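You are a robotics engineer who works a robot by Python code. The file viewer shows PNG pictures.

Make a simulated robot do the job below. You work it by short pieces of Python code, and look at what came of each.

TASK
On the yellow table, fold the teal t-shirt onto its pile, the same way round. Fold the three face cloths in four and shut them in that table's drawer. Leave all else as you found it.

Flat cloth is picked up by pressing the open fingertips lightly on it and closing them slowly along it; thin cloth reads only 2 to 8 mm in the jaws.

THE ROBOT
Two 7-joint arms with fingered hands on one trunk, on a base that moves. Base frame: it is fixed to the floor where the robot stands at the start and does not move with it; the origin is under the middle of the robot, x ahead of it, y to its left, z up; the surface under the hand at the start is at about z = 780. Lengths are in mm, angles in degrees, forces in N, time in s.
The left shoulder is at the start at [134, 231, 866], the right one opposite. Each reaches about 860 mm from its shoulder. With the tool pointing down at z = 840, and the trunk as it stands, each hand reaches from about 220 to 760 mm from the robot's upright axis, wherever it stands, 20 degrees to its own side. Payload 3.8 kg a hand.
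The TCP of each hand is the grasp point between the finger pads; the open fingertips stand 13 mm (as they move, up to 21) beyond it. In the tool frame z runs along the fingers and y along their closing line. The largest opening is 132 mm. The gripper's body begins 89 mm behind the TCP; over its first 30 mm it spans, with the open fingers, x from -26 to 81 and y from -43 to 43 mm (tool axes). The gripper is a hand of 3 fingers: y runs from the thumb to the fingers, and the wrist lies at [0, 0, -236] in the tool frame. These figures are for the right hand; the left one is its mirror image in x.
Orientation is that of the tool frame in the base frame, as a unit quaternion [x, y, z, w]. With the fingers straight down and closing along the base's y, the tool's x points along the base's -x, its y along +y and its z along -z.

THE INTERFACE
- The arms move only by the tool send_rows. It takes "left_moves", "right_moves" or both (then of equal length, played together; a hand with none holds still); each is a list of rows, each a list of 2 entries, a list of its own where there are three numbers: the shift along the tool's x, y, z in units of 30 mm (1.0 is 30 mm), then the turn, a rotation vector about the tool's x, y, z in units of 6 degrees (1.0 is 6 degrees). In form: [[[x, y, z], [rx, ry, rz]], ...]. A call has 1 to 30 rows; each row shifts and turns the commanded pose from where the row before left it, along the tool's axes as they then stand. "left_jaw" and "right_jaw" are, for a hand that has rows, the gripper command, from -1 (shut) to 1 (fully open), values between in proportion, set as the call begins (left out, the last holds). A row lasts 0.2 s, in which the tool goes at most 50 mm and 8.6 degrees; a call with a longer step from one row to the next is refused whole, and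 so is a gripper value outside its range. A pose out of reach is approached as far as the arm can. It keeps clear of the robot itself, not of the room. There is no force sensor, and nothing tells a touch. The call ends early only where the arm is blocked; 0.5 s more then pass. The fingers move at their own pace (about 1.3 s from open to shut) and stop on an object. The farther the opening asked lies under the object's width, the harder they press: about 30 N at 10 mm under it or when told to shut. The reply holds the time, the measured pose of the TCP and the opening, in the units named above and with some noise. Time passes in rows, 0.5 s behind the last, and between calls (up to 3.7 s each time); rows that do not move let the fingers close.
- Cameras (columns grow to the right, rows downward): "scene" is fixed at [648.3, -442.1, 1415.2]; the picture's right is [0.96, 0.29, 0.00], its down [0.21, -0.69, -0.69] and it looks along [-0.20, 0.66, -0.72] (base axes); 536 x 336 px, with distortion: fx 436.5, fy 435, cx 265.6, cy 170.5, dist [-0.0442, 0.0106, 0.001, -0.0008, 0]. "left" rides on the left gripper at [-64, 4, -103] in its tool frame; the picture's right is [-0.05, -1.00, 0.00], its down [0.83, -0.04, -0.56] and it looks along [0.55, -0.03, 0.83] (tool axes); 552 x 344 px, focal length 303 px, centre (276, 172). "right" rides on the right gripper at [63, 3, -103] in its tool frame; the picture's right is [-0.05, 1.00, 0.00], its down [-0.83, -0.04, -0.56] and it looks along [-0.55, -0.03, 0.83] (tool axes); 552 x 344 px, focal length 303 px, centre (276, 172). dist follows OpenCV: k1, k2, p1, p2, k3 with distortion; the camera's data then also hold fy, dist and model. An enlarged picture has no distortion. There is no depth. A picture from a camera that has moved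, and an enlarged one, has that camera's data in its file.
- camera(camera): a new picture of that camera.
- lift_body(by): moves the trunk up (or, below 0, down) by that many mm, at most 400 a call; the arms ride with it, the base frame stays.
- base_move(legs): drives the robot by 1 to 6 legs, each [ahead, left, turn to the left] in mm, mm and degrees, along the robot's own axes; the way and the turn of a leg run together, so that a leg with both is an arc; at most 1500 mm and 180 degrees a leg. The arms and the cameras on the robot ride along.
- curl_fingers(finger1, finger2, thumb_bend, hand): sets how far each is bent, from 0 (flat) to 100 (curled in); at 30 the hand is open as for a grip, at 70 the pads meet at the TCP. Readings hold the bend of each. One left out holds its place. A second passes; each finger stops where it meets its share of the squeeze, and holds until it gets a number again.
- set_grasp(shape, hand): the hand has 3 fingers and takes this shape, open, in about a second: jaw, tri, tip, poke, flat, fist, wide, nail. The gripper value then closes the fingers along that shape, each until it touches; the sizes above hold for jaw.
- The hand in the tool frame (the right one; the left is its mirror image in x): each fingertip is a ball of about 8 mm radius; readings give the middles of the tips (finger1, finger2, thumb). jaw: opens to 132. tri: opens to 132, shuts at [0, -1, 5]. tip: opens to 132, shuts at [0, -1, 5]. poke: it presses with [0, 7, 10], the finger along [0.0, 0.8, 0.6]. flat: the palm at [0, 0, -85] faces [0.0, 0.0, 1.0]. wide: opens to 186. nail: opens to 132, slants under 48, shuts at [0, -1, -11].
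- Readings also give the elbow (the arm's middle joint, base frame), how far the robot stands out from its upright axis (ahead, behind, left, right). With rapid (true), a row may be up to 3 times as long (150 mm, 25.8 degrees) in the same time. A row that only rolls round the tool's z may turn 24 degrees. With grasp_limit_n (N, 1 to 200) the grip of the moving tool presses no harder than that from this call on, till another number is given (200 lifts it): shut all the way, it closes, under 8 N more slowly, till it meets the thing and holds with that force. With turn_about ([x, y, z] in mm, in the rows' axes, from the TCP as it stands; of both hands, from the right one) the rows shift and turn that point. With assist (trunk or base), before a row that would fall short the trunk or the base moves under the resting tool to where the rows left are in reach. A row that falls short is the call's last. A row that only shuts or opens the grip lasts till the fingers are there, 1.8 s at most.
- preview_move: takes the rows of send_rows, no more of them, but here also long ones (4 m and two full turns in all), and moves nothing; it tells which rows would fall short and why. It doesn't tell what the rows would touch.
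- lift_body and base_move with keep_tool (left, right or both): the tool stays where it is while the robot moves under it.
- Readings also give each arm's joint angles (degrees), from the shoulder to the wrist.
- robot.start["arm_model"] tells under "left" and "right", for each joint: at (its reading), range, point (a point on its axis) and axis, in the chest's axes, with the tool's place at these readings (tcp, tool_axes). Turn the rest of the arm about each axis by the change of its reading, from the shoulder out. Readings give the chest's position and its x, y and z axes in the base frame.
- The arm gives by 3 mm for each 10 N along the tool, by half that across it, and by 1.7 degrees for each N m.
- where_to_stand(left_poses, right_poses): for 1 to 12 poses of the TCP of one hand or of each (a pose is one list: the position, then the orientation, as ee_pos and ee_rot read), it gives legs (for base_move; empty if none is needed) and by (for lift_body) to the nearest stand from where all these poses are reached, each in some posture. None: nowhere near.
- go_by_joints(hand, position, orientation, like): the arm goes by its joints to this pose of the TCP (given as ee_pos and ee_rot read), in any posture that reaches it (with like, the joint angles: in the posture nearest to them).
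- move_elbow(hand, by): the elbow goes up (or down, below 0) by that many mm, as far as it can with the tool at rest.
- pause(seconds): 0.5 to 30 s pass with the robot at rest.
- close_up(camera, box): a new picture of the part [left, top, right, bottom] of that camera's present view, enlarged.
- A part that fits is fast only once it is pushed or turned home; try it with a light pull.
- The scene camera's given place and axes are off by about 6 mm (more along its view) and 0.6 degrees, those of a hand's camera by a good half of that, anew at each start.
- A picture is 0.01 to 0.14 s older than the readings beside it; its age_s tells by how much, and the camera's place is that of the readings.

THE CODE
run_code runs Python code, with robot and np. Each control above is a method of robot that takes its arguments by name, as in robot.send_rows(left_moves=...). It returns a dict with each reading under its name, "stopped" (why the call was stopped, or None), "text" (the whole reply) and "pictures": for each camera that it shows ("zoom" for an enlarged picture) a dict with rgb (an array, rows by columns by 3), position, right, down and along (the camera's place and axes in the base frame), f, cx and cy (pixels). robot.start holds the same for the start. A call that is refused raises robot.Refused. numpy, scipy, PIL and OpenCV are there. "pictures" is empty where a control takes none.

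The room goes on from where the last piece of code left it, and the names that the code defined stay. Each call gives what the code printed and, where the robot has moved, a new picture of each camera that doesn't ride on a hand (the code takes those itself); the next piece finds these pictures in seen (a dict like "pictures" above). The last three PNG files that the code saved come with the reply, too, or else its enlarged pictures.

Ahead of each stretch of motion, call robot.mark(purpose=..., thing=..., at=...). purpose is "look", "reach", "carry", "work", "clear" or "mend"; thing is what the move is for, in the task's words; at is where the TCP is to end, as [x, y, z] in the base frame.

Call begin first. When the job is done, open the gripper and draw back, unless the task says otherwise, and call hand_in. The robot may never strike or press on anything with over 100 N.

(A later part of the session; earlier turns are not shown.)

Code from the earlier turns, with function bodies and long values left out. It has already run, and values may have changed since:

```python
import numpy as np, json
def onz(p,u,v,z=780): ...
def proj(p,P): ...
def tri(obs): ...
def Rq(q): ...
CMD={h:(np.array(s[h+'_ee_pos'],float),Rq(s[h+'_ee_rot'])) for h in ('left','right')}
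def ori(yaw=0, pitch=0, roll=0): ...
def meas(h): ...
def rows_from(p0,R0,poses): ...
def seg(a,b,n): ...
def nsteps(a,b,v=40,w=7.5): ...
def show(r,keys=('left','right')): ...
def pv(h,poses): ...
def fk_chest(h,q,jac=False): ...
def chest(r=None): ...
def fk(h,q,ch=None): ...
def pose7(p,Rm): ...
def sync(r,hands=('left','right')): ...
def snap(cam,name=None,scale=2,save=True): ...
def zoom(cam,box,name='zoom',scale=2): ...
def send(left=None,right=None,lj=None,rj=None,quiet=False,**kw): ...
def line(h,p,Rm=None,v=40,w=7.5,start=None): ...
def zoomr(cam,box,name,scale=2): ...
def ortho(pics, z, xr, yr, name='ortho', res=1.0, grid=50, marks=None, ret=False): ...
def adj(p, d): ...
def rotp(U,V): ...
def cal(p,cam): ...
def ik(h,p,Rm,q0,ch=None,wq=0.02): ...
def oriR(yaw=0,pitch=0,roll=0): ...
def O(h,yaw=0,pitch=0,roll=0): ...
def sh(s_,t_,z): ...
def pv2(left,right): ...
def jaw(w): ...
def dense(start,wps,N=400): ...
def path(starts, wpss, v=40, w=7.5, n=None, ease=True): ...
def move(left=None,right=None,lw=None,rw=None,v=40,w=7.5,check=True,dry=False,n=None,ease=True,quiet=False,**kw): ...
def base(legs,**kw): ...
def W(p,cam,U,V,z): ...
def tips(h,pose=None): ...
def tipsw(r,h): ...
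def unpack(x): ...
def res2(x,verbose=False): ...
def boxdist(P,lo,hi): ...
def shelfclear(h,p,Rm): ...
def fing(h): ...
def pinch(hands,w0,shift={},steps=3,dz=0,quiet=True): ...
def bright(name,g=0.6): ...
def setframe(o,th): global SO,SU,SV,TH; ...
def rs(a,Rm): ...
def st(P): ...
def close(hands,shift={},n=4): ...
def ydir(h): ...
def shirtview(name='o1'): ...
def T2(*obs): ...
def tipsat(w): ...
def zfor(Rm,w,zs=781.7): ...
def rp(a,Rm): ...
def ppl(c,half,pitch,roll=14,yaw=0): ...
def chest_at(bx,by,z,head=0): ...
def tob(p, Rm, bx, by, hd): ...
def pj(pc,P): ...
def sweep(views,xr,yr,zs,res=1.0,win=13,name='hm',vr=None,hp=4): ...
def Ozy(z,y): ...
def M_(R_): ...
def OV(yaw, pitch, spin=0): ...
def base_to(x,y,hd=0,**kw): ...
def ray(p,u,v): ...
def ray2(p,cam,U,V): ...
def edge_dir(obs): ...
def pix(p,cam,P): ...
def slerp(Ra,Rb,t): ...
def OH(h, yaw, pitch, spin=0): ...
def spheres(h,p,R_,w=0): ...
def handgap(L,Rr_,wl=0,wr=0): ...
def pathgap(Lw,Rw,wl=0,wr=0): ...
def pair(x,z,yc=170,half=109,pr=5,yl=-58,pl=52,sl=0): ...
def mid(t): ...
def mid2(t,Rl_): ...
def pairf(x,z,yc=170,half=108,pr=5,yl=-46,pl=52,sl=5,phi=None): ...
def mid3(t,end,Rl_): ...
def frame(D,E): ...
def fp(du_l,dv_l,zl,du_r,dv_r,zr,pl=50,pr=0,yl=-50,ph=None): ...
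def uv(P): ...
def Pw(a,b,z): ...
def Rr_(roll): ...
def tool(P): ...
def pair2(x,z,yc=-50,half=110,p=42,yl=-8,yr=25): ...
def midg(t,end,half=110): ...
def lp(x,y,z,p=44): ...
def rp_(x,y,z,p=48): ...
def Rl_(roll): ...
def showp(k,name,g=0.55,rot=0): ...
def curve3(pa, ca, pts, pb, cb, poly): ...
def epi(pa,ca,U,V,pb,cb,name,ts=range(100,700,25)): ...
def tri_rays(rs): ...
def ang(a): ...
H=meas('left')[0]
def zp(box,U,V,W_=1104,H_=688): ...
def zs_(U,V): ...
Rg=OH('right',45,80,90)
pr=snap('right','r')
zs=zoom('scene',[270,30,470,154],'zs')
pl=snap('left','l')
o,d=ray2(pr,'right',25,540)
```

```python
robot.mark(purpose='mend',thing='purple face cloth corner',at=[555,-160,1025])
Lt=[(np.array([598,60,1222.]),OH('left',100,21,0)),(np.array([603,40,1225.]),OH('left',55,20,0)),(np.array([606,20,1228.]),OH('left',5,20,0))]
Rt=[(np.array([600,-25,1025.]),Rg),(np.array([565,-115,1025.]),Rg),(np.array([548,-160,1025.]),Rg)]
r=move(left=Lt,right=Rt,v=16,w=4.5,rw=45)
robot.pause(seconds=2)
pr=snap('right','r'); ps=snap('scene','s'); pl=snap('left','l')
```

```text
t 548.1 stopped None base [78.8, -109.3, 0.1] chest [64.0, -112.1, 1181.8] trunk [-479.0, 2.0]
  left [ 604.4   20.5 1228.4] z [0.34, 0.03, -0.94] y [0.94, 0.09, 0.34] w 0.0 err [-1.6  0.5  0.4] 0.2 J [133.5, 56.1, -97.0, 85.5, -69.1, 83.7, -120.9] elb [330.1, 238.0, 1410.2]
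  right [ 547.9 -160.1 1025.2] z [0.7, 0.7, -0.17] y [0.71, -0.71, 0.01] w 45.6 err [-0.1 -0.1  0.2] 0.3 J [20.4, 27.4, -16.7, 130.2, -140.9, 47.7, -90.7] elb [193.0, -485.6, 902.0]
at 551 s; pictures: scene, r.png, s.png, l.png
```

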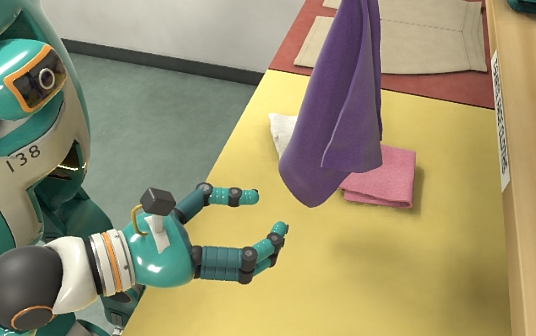

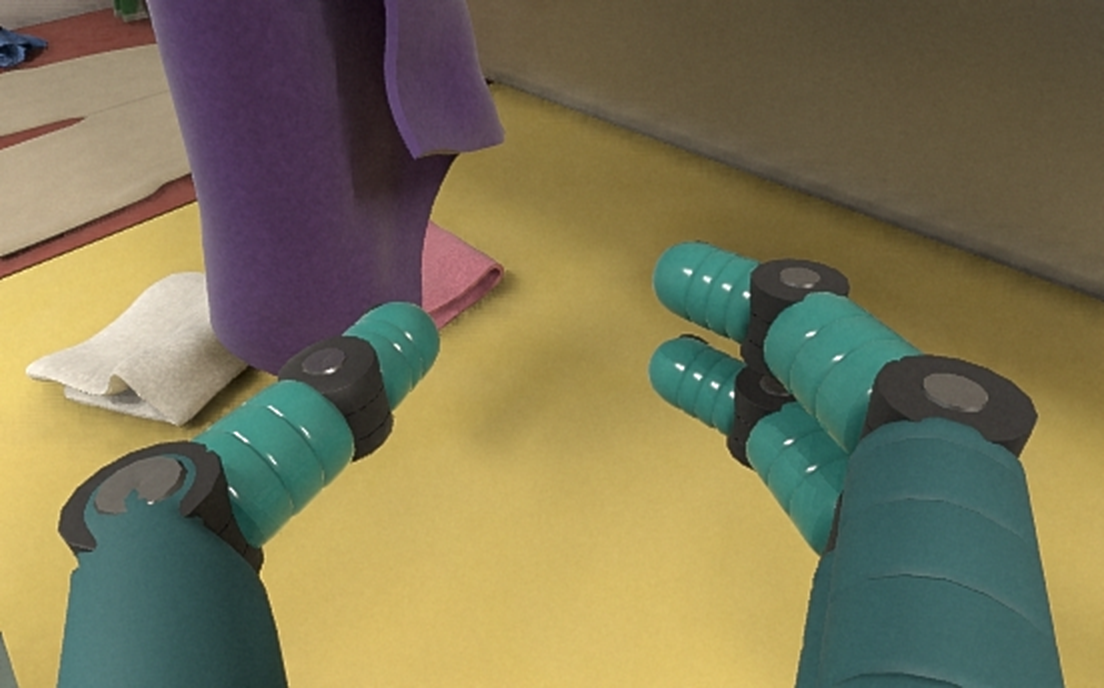

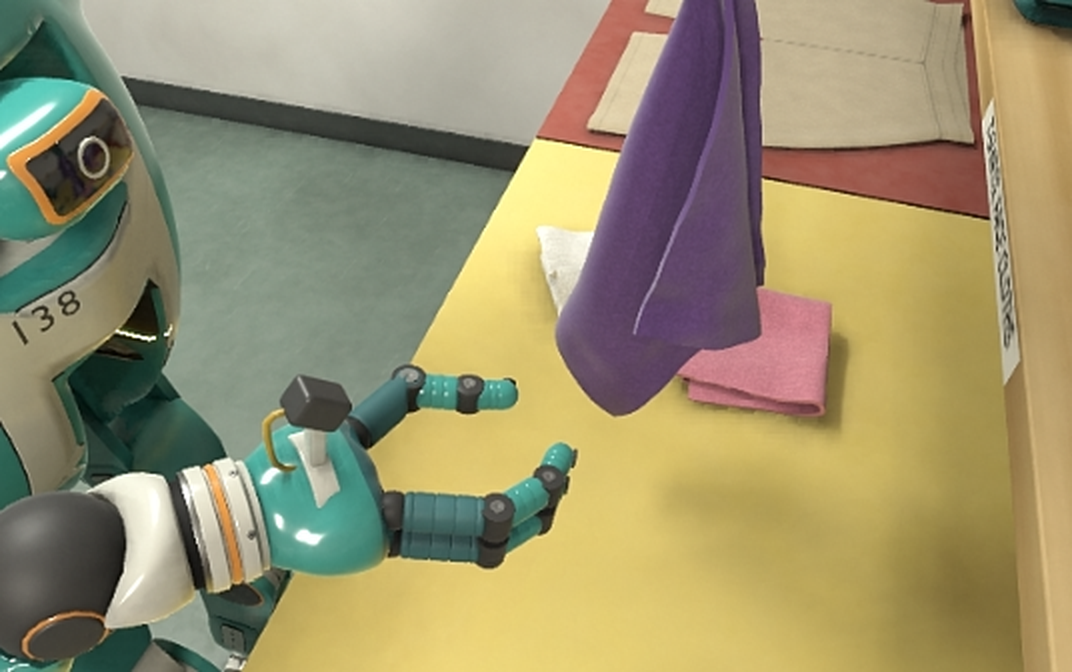

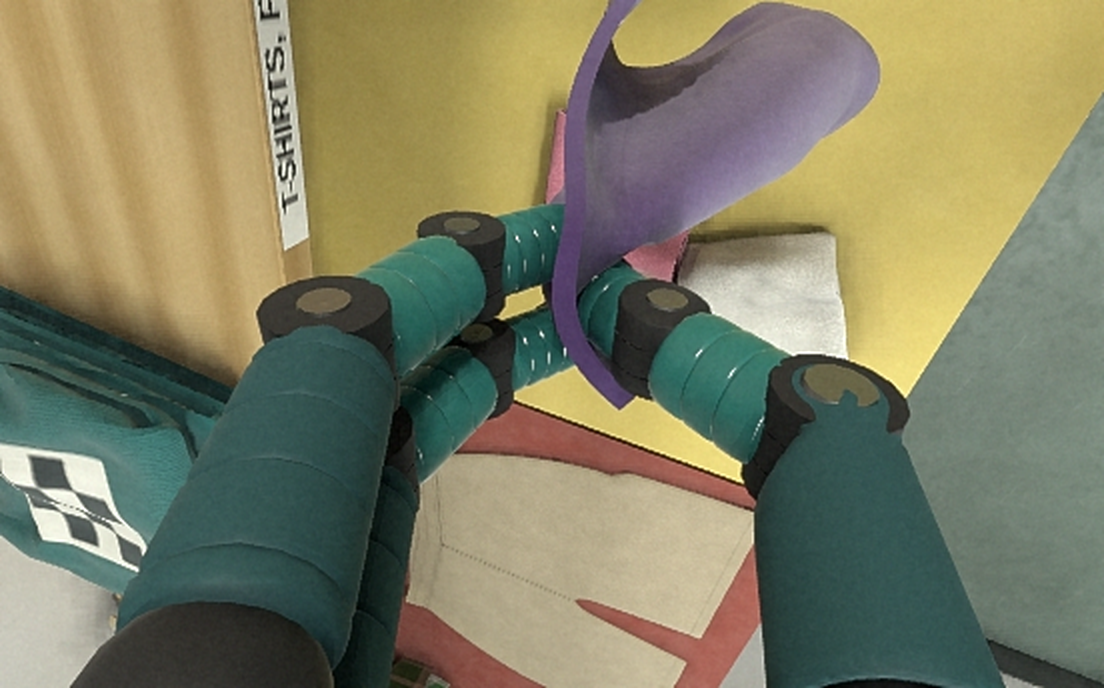

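```python
pr=snap('right','r'); ps=snap('scene','s'); pl=snap('left','l')
```

```text
at 553 s; pictures: r.png, s.png, l.png
```

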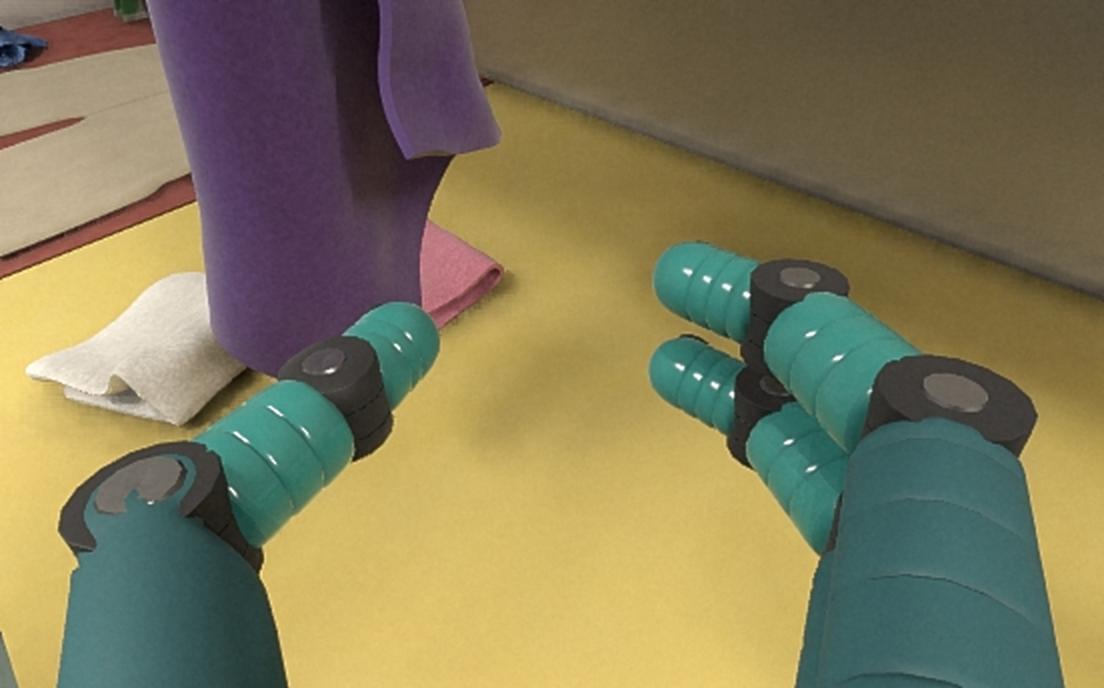

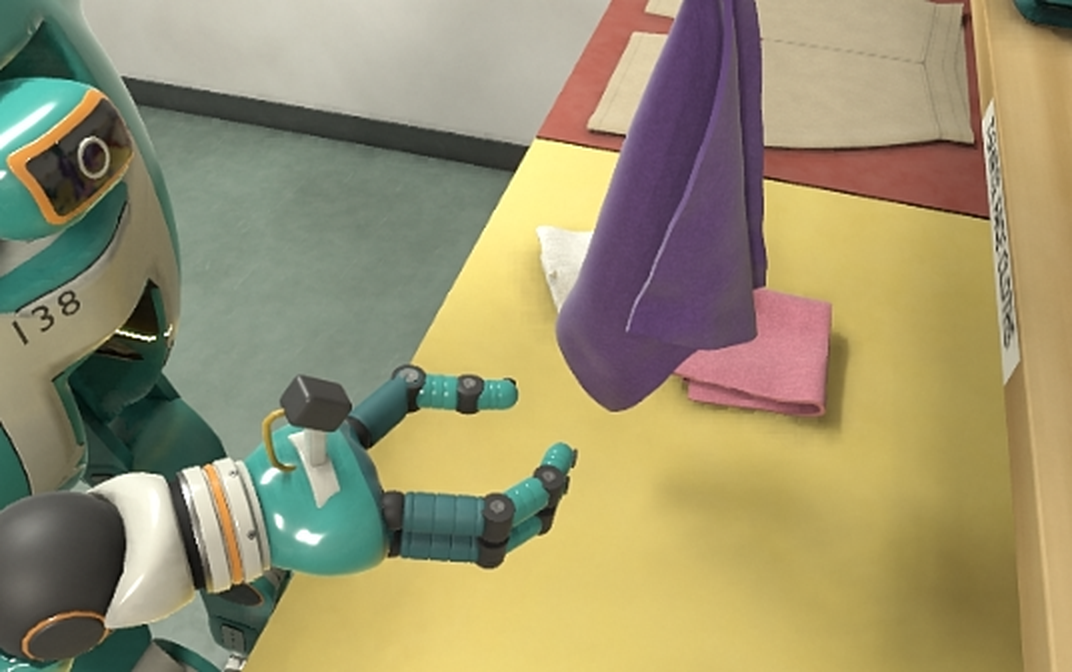

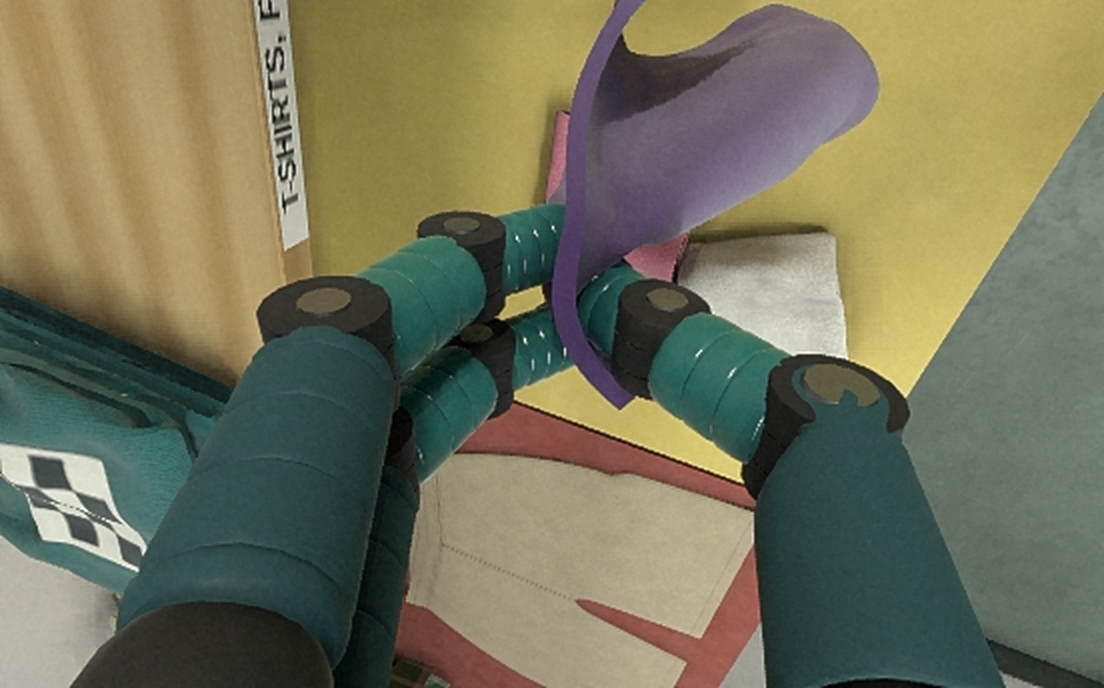

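```python
H=meas('left')[0]
Q,e=T2((pr,'right',409,158),(ps,'scene',627,331)); print(Q,e,np.linalg.norm(Q-H))
print('lower',curve3(pr,'right',[(425,153),(445,154),(470,152),(490,147),(500,135)],ps,'scene',[(627,331),(660,339),(695,349),(730,347),(755,338)]))
print('side',curve3(pr,'right',[(396,135),(386,100),(383,65),(386,30),(384,3)],ps,'scene',[(627,331),(633,303),(652,275),(668,232),(690,180),(708,130)]))
print('body bottom',T2((pl,'left',780,5),(ps,'scene',612,411)),T2((pl,'left',878,85),(ps,'scene',558,335)))
for z in (1000,1020,1040): print(z,[np.round(W(pl,'left',U,V,z)) for U,V in [(625,45),(660,56),(700,42)]])
```

```text
[ 585.5  -58.5 1017.9] [0.9068072673818709, 0.9068072673817906] 225.5743747082898
lower [array([ 589.2,  -61.7, 1020. ]), array([ 601.7,  -55.2, 1012.8]), array([ 616.2,  -50.7, 1006.9]), array([663.4,  -4.5, 977.6]), array([662.4, -14.3, 987. ])]
side [array([ 585.9,  -51.2, 1024.5]), array([ 587.1,  -48. , 1035.1]), array([ 591.3,  -43.9, 1044.2]), array([ 595. ,  -43.9, 1054. ]), array([ 596.3,  -43.9, 1061.5])]
body bottom (array([584.1, -17.7, 885.5]), [9.099252822392696, 9.099252822392979]) (array([524.2,  10.4, 925.1]), [2.0210101771983315, 2.021010177198232])
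1000 [array([ 657.,    6., 1000.]), array([ 638.,    8., 1000.]), array([ 621.,   -2., 1000.])]
1020 [array([ 653.,    3., 1020.]), array([ 635.,    5., 1020.]), array([ 618.,   -5., 1020.])]
1040 [array([ 648.,   -0., 1040.]), array([ 631.,    1., 1040.]), array([ 615.,   -7., 1040.])]
at 553 s; pictures: none, as the robot has not moved
```

```python
robot.mark(purpose='reach',thing='purple face cloth corner',at=[605,-50,1030])
Rg=OH('right',39,80,90)
r=move(right=[(np.array([556,-88,1030.]),Rg),(np.array([582,-64,1030.]),Rg),(np.array([605,-50,1030.]),Rg)],v=16,rw=38)
pr=snap('right','r'); zs=zoom('scene',[250,110,430,222],'zs')
```

```text
t 555.0 stopped None base [78.8, -109.3, 0.1] chest [64.4, -112.0, 1181.5] trunk [-479.0, 2.0]
  right [ 605.1  -50.2 1031. ] z [0.77, 0.62, -0.17] y [0.63, -0.78, 0.0] w 37.4 err [ 0.1 -0.2  1. ] 0.3 J [27.4, -5.2, -17.3, 115.4, -164.0, 55.1, -100.3] elb [215.9, -303.0, 885.2]
at 555 s; pictures: scene, r.png, zs.png
```

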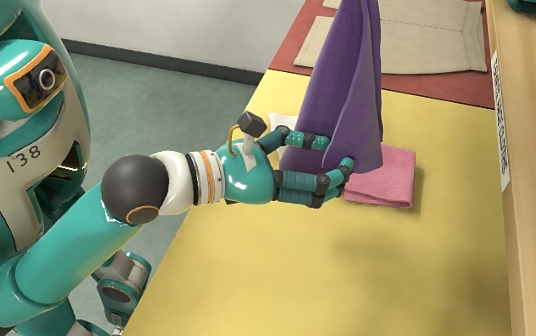

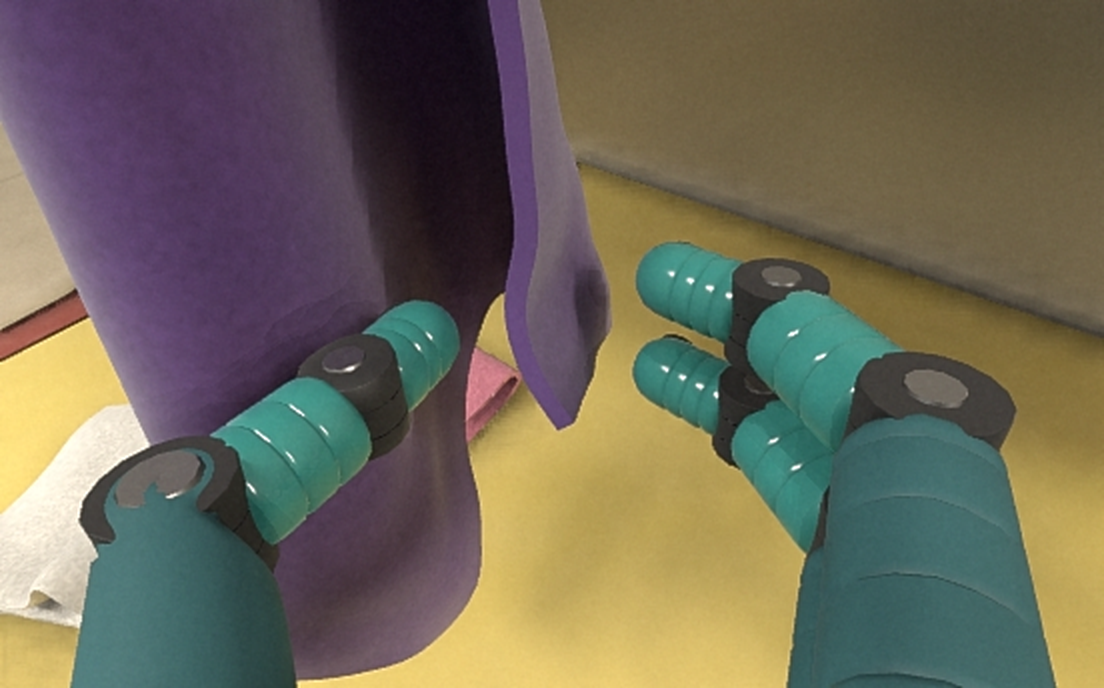

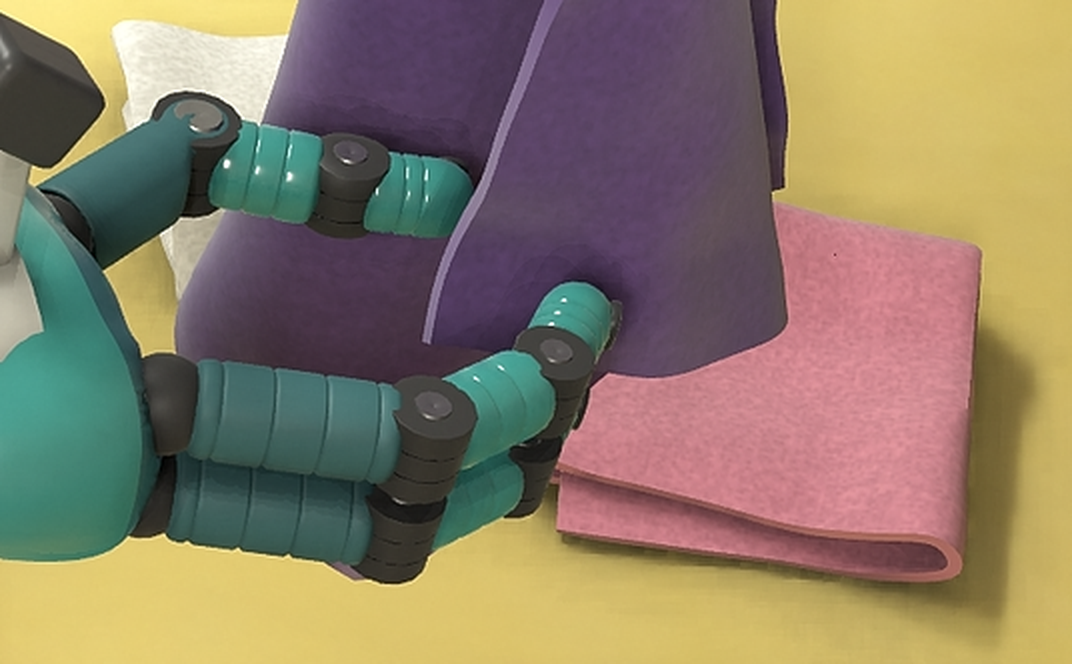

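```python
Q,e=T2((pr,'right',565,426),(zs,'scene',428,343)); p0,R0=meas('right'); print(Q,e,R0.inv().apply(Q-p0))
z=R0.as_matrix()[:,2]
close(['right'],{'right':3*z+np.array([0,0,-1])},n=4)
pr=snap('right','r'); zs=zoom('scene',[250,110,430,222],'zs')
```

```text
[ 597.   -60.7 1017. ] [0.9591877665917067, 0.9591877665918199] [-16.    3.  -10.3]
t 556.3 stopped None base [78.8, -109.3, 0.1] chest [64.5, -112.0, 1181.4] trunk [-479.0, 2.0]
  right [ 606.9  -48.2 1029.1] z [0.77, 0.62, -0.17] y [0.63, -0.78, 0.0] w 4.7 err [-0.4 -0.1  0.6] 0.3 J [27.5, -5.3, -17.4, 114.7, -164.1, 54.6, -100.3] elb [216.0, -302.0, 885.0]
right ([[12.1, 10.9, 5.4], [-11.9, 10.3, 5.0], [0.5, -11.2, 3.2]], [68.0, 68.0, 69.0])
at 557 s; pictures: scene, r.png, zs.png
```

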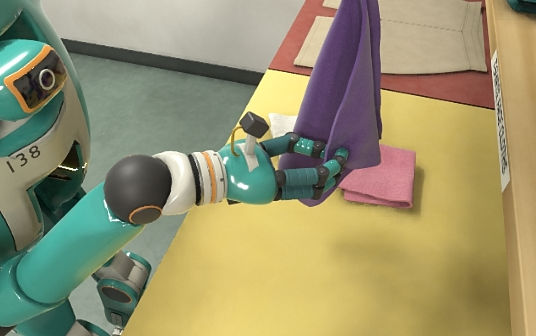

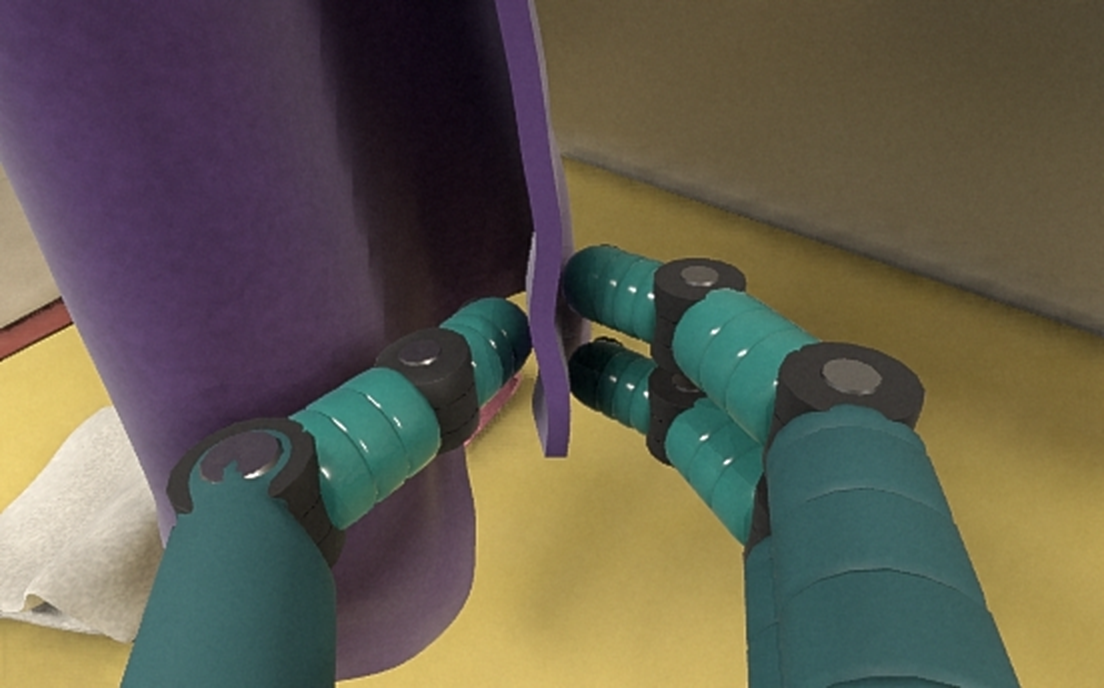

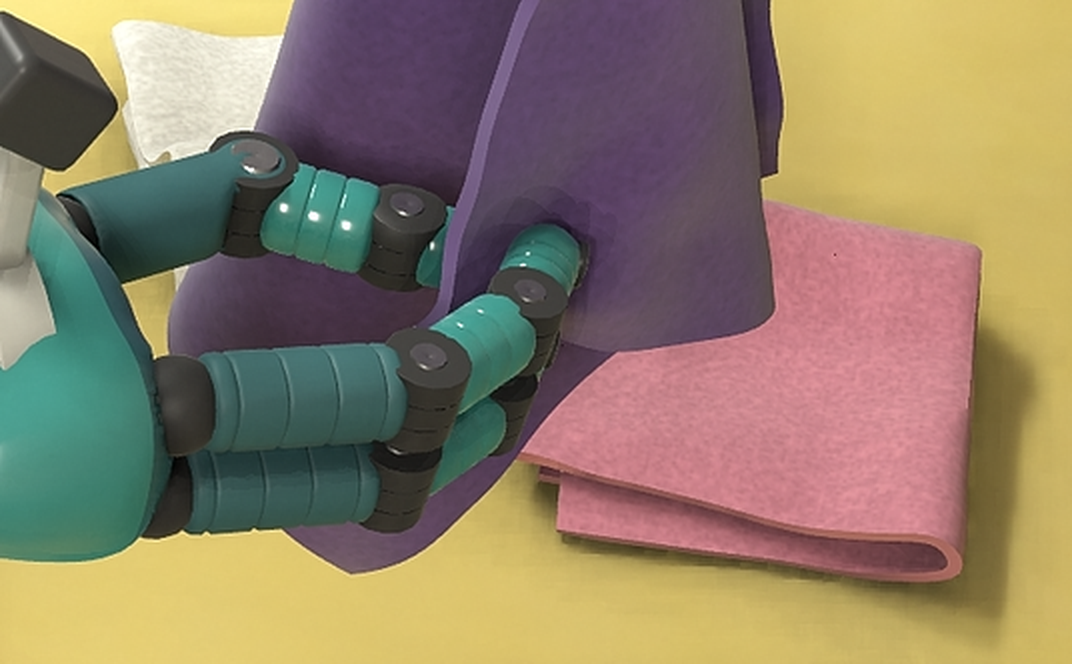

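```python
robot.mark(purpose='work',thing='purple face cloth',at=[575,-222,1085])
end=pair2(575,1085,yc=-110,half=112)
wp=[midg(t,end,half=h) for t,h in ((0.25,106),(0.5,108),(0.75,110))]
wp=[((l[0]+[0,0,dz],l[1]),(r_[0]+[0,0,dz],r_[1])) for (l,r_),dz in zip(wp,(15,25,20))]+[end]
Lw=[CMD['left']]+[w_[0] for w_ in wp]; Rw=[CMD['right']]+[w_[1] for w_ in wp]
Lw=Lw[1:]; Rw=Rw[1:]
for a,b in zip(Lw,Rw): print(np.round(a[0]),np.round(b[0]))
move(left=Lw,right=Rw,v=22,w=6,dry=True)
```

```text
[ 598.   25. 1217.] [ 599. -101. 1047.]
[ 590.   26. 1194.] [ 591. -150. 1069.]
[ 583.   19. 1149.] [ 583. -191. 1082.]
[ 575.    2. 1085.] [ 575. -222. 1085.]
PREVIEW 16 rows: every row is in reach
at 557 s; pictures: scene
```

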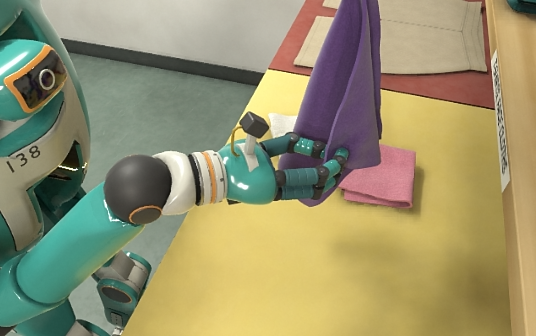

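```python
g=pathgap(Lw,Rw); print(g)
if min(a for a,b in g)>15:
    r=move(left=Lw,right=Rw,v=20,w=5.5)
    robot.pause(seconds=1)
    pr=snap('right','r'); ps=snap('scene','s'); pl=snap('left','l')
```

```text
[(150, 209), (150, 209), (153, 212), (149, 211), (140, 212), (135, 216), (125, 215), (118, 216), (114, 220), (106, 219), (101, 220), (100, 224)]
t 560.9 stopped None base [78.8, -109.3, 0.1] chest [64.6, -112.1, 1181.4] trunk [-479.0, 2.0]
  left [ 574.     1.8 1085. ] z [0.66, -0.1, -0.74] y [0.74, -0.1, 0.67] w 0.0 err [-1.  -0.2  0. ] 0.2 J [123.9, 64.7, -103.9, 126.8, -114.8, 60.1, -88.9] elb [332.0, 292.1, 1364.1]
  right [ 574.6 -222.6 1084.9] z [0.66, 0.31, -0.68] y [0.61, 0.29, 0.73] w 0.0 err [-0.4 -0.6 -0.1] 0.3 J [57.2, 43.7, -22.6, 127.9, -131.3, 95.6, -140.2] elb [349.0, -521.2, 1061.0]
at 563 s; pictures: scene, r.png, s.png, l.png
```

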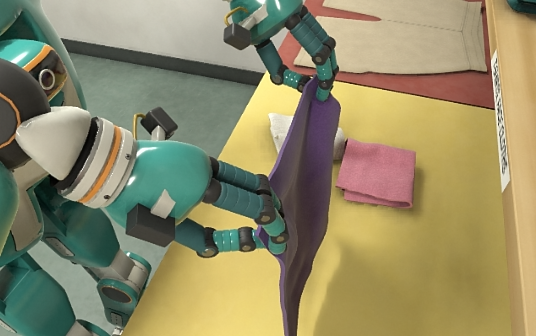

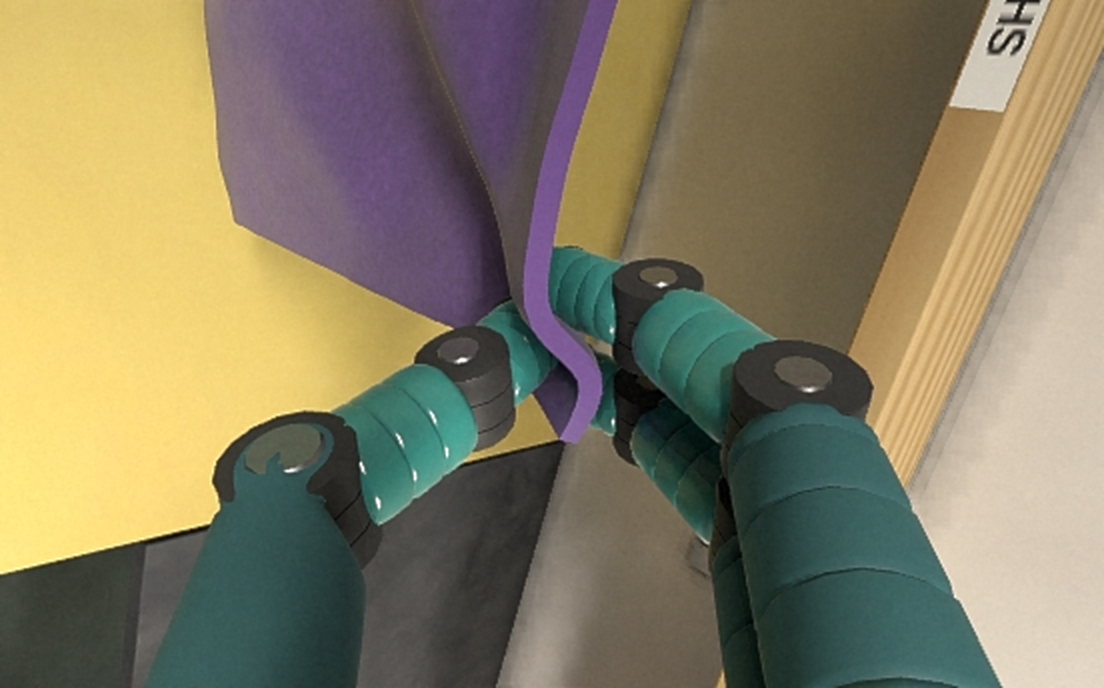

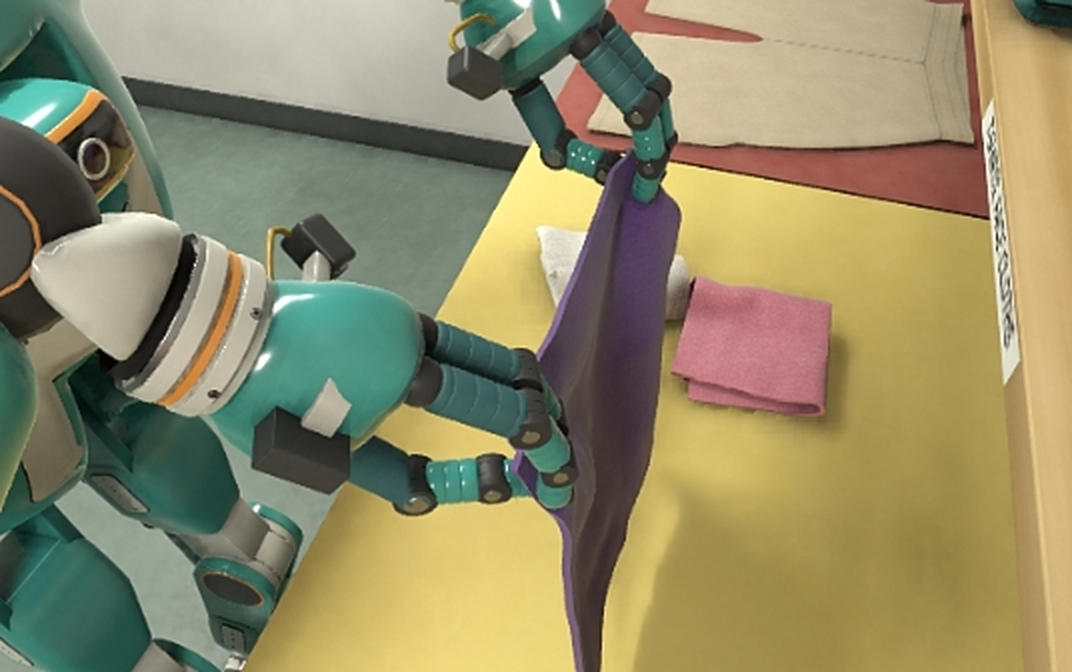

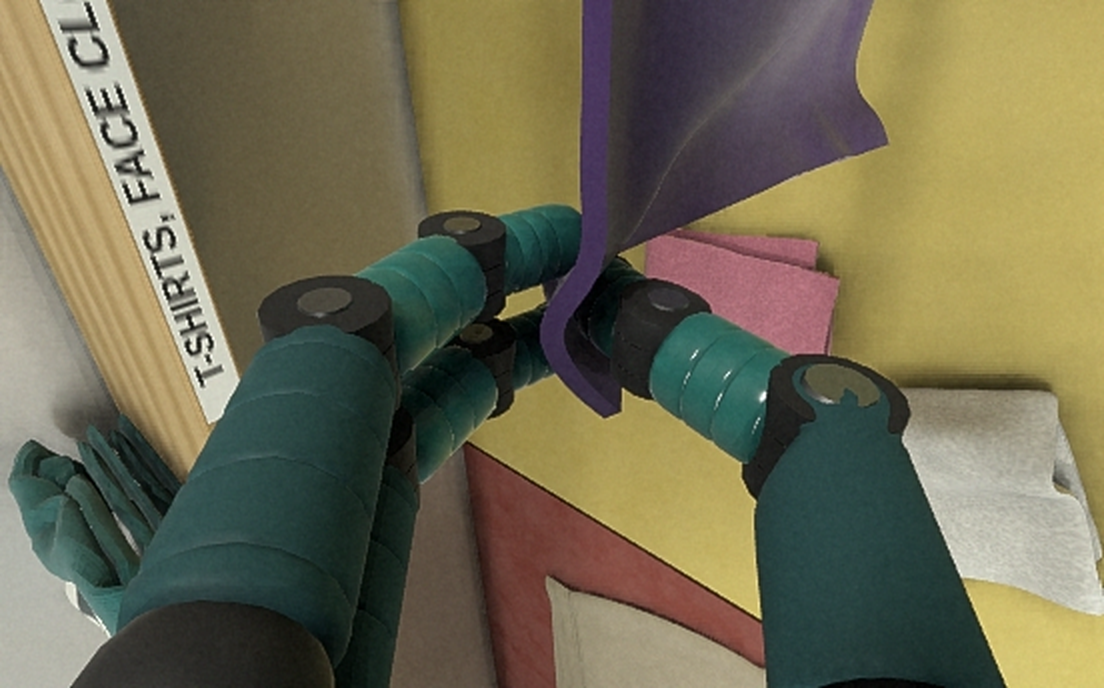

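```python
robot.mark(purpose='work',thing='purple face cloth',at=[708,-222,922])
W_=[pair2(x,z,yc=-110,half=112) for x,z in ((590,1045),(630,1003),(675,962),(708,922))]
r=move(left=[w_[0] for w_ in W_],right=[w_[1] for w_ in W_],v=20)
pr=snap('right','r'); ps=snap('scene','s'); pl=snap('left','l')
```

```text
t 566.1 stopped None base [78.8, -109.3, 0.1] chest [64.8, -112.1, 1181.2] trunk [-479.0, 2.0]
  left [707.6   1.5 923.2] z [0.67, -0.1, -0.74] y [0.73, -0.1, 0.67] w 0.0 err [-0.4 -0.5  1.2] 0.3 J [102.5, 47.0, -109.1, 94.6, -131.2, 43.4, -90.3] elb [407.0, 237.2, 1252.0]
  right [ 708.  -222.4  923.3] z [0.66, 0.31, -0.68] y [0.62, 0.29, 0.73] w 0.0 err [ 0.  -0.4  1.3] 0.2 J [54.9, 41.0, -41.2, 94.6, -139.5, 59.7, -151.4] elb [343.8, -505.8, 1035.1]
at 566 s; pictures: scene, r.png, s.png, l.png
```

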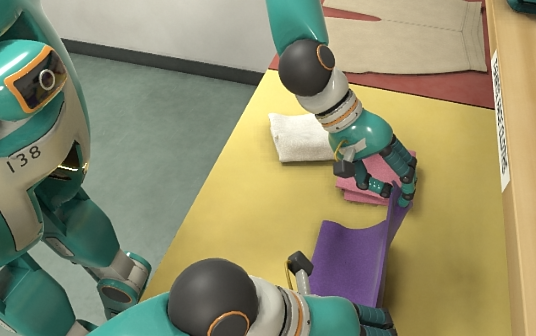

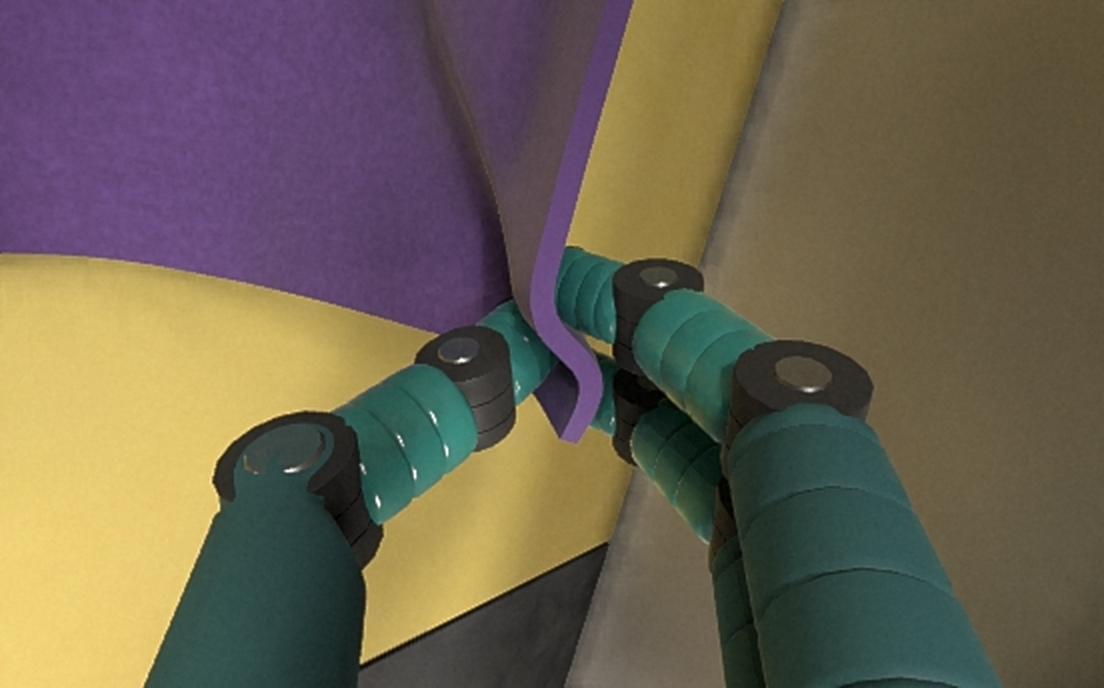

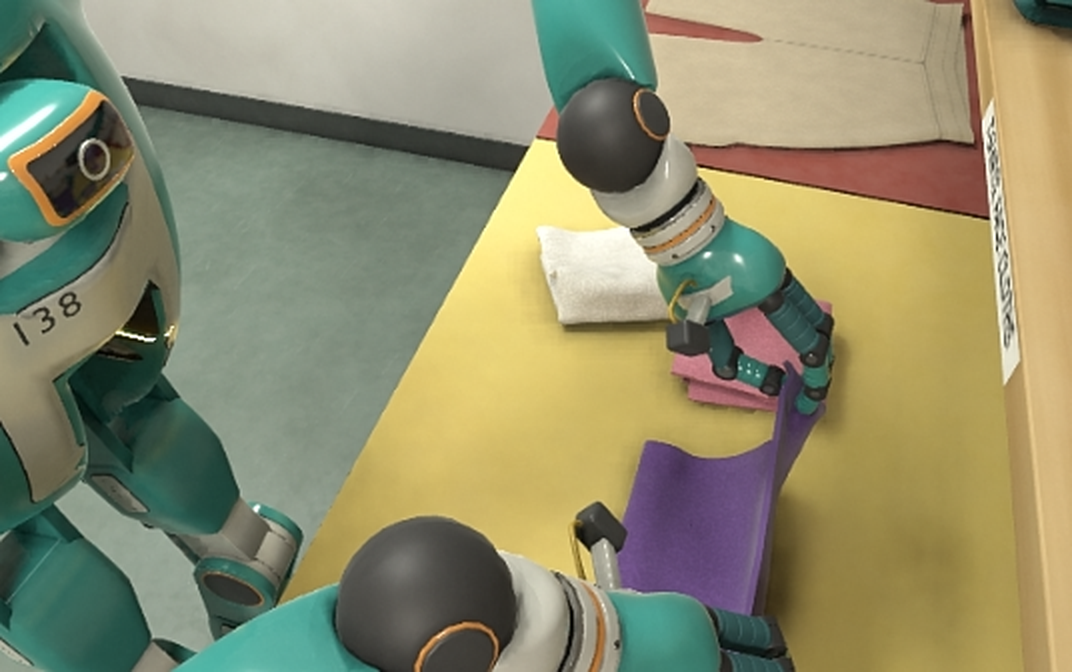

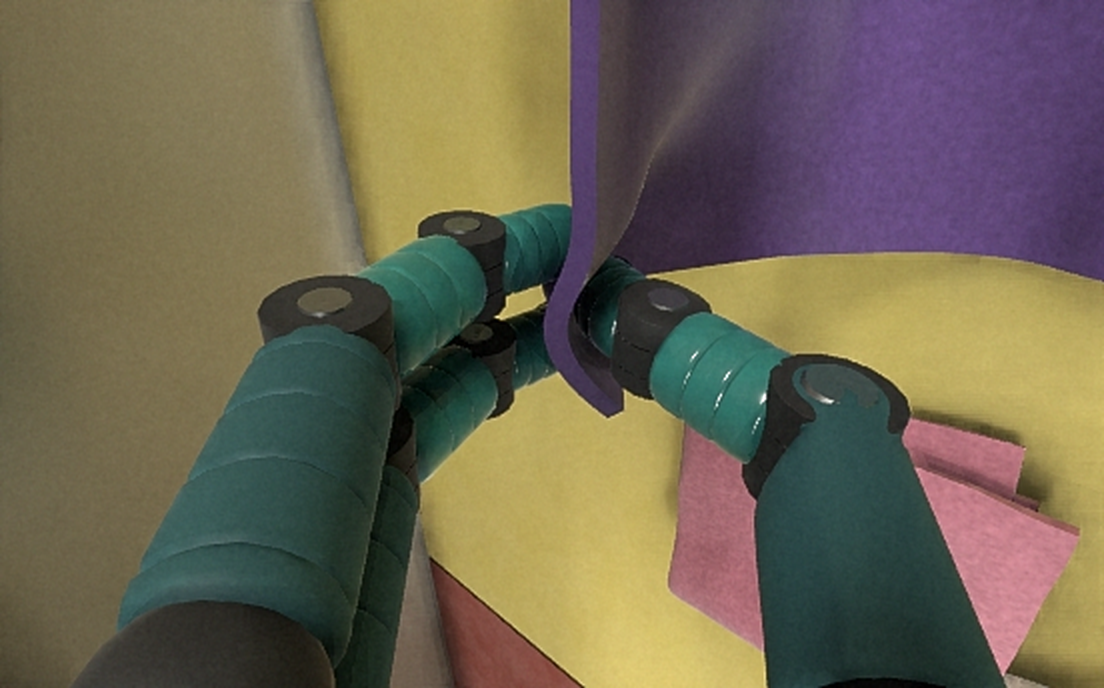

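```python
for U,V in [(645,441),(636,478),(627,512),(619,560),(622,590),(700,458)]: print((U,V),np.round(W(ps,'scene',U,V,784),1))
for U,V in [(0,254),(100,257),(200,274),(300,296),(400,322)]: print('R',np.round(W(pr,'right',U,V,784),1))
for U,V in [(1100,279),(1000,256),(900,252),(800,256)]: print('L',np.round(W(pl,'left',U,V,784),1))
# where the held corners sit in the tool frames
for h,p_,uv in (('left',pl,(613,414)),('right',pr,(570,440))):
    o,d=ray2(p_,h,*uv); p0,R0=meas(h)
    print(h,[np.round(R0.inv().apply(o+d*t-p0),0) for t in (110,116,122,128)])
```

```text
(645, 441) [599.1  36.2 784. ]
(636, 478) [600.   -5.4 784. ]
(627, 512) [600.2 -41.4 784. ]
(619, 560) [604.1 -87.5 784. ]
(622, 590) [ 612.5 -112.6  784. ]
(700, 458) [649.7  31.9 784. ]
R [ 642.7 -248.2  784. ]
R [ 665.1 -247.3  784. ]
R [ 693.2 -250.9  784. ]
R [ 729.6 -257.6  784. ]
R [ 778.9 -268.4  784. ]
L [626.   22.7 784. ]
L [650.8  21.1 784. ]
L [678.7  25.7 784. ]
L [712.4  34.5 784. ]
left [array([  6.,  -9., -27.]), array([ 10.,  -9., -23.]), array([ 14., -10., -18.]), array([ 18., -11., -14.])]
right [array([ -7.,   2., -27.]), array([-11.,   2., -23.]), array([-15.,   2., -18.]), array([-19.,   2., -14.])]
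at 566 s; pictures: none, as the robot has not moved
```

```python
robot.mark(purpose='work',thing='purple face cloth',at=[616,-225,813])
A=[(698,912),(665,893),(634,862),(620,834),(616,813)]
Lw=[lp(x,1,z,43) for x,z in A]; Rw=[rp_(x,-225,z,46) for x,z in A]
r=move(left=Lw,right=Rw,v=16)
pr=snap('right','r'); ps=snap('scene','s'); pl=snap('left','l')
```

```text
t 569.1 stopped None base [78.8, -109.3, 0.1] chest [64.7, -112.0, 1181.3] trunk [-479.0, 2.0]
  left [615.    0.  813.2] z [0.68, -0.06, -0.73] y [0.73, -0.06, 0.68] w 0.0 err [-1.  -1.   0.2] 0.3 J [88.6, 43.8, -110.1, 106.3, -156.5, 57.7, -67.5] elb [407.8, 243.9, 1173.1]
  right [ 616.7 -225.1  814.1] z [0.65, 0.32, -0.69] y [0.62, 0.3, 0.72] w 0.0 err [ 0.7 -0.1  1.1] 0.3 J [37.9, 41.8, -45.3, 105.6, -154.9, 54.5, -143.9] elb [271.9, -530.0, 974.0]
at 569 s; pictures: scene, r.png, s.png, l.png
```

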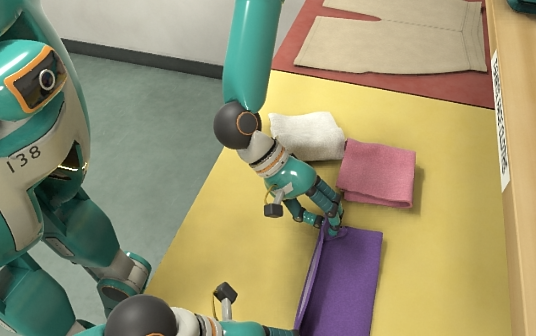

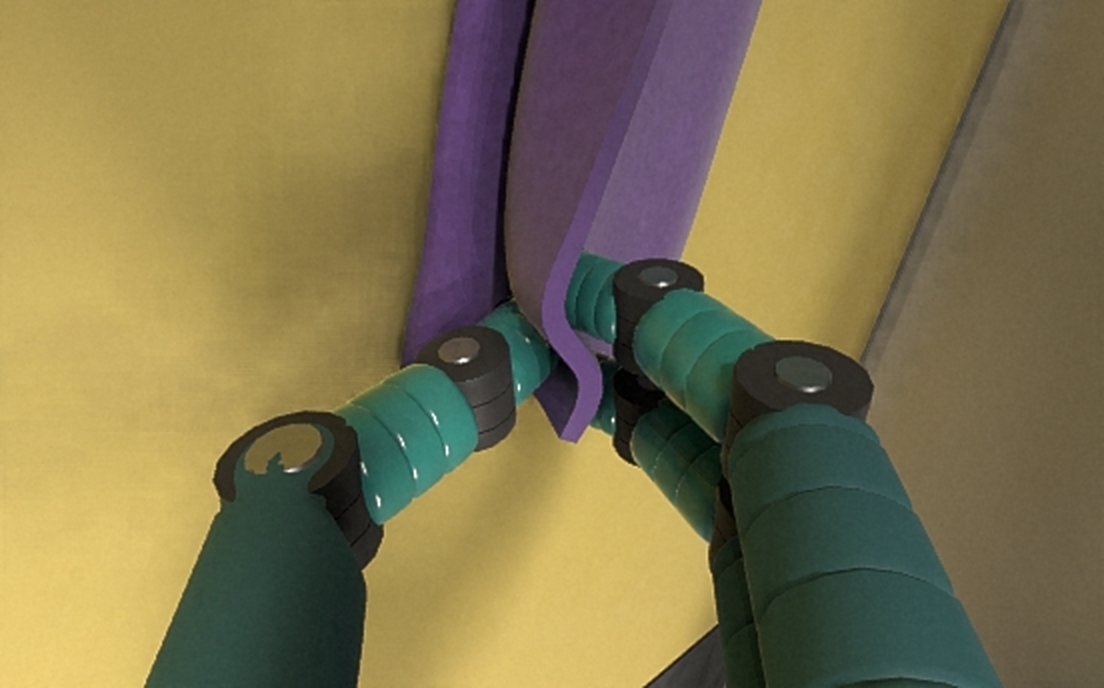

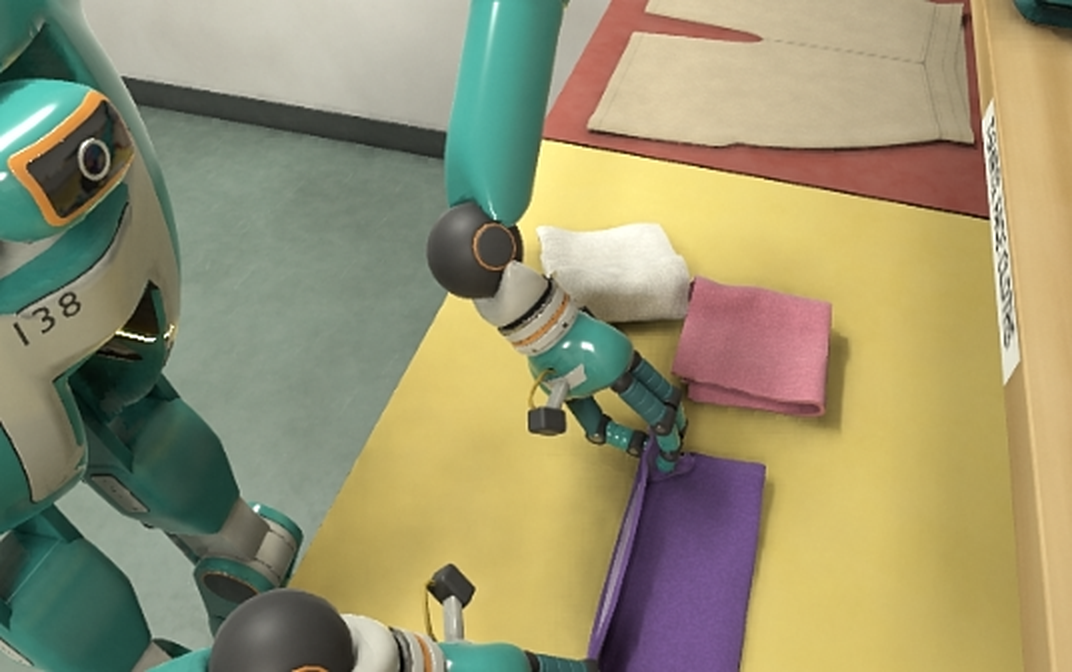

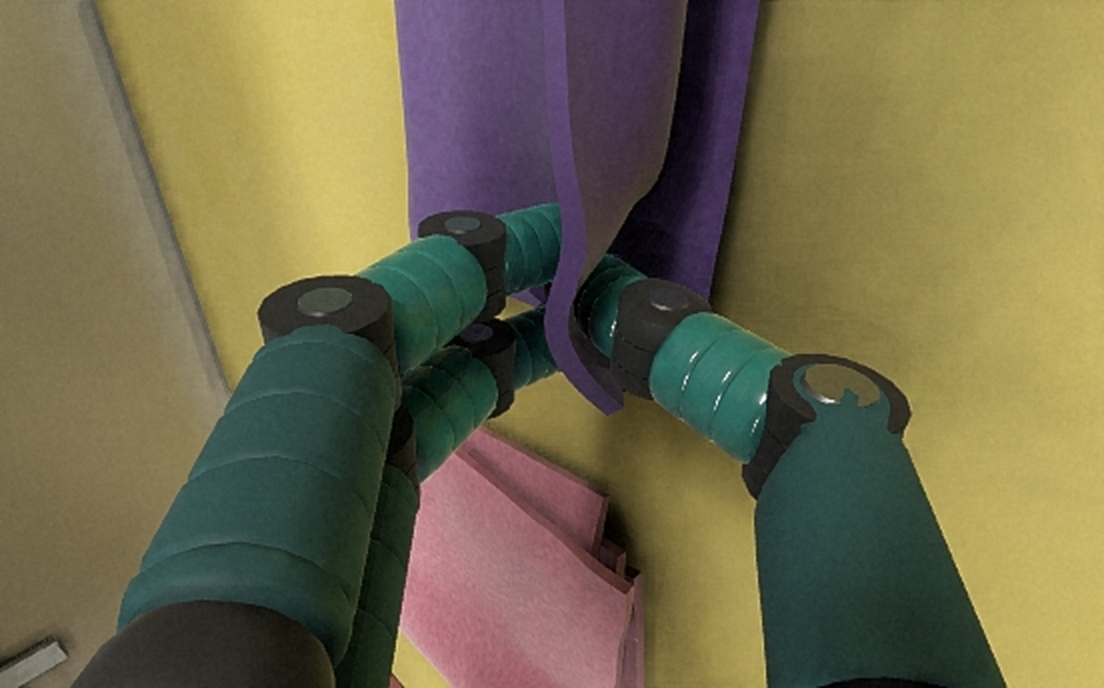

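```python
for U,V in [(456,5),(430,170),(403,360)]: print('R edge',np.round(W(pr,'right',U,V,783),1))
for U,V in [(758,5),(735,150),(712,295)]: print('L edge',np.round(W(pl,'left',U,V,783),1))
for U,V in [(760,5),(685,250)]: print('R fold',np.round(W(pr,'right',U,V,792),1))
for U,V in [(397,5),(410,230)]: print('L fold',np.round(W(pl,'left',U,V,792),1))
for U,V in [(766,464),(742,665),(695,453)]: print('S fold',np.round(W(ps,'scene',U,V,792),1))
```

```text
R edge [ 598.8 -168.2  783. ]
R edge [ 600.8 -200.1  783. ]
R edge [ 604.5 -243.5  783. ]
L edge [597.2 -54.4 783. ]
L edge [597.6 -29.  783. ]
L edge [598.1   3.4 783. ]
R fold [ 701.  -128.5  792. ]
R fold [ 702.9 -204.4  792. ]
L fold [696.8 -53.4 792. ]
L fold [704.9  11.7 792. ]
S fold [706.   36.2 792. ]
S fold [ 710.9 -150.   792. ]
S fold [644.5  30.  792. ]
at 569 s; pictures: none, as the robot has not moved
```

```python
zr=zoom('right',[170,90,310,200],'zr'); zl=zoom('left',[280,60,420,170],'zl'); zs=zoom('scene',[290,200,400,270],'zs')
```

```text
at 569 s; pictures: zr.png, zl.png, zs.png
```

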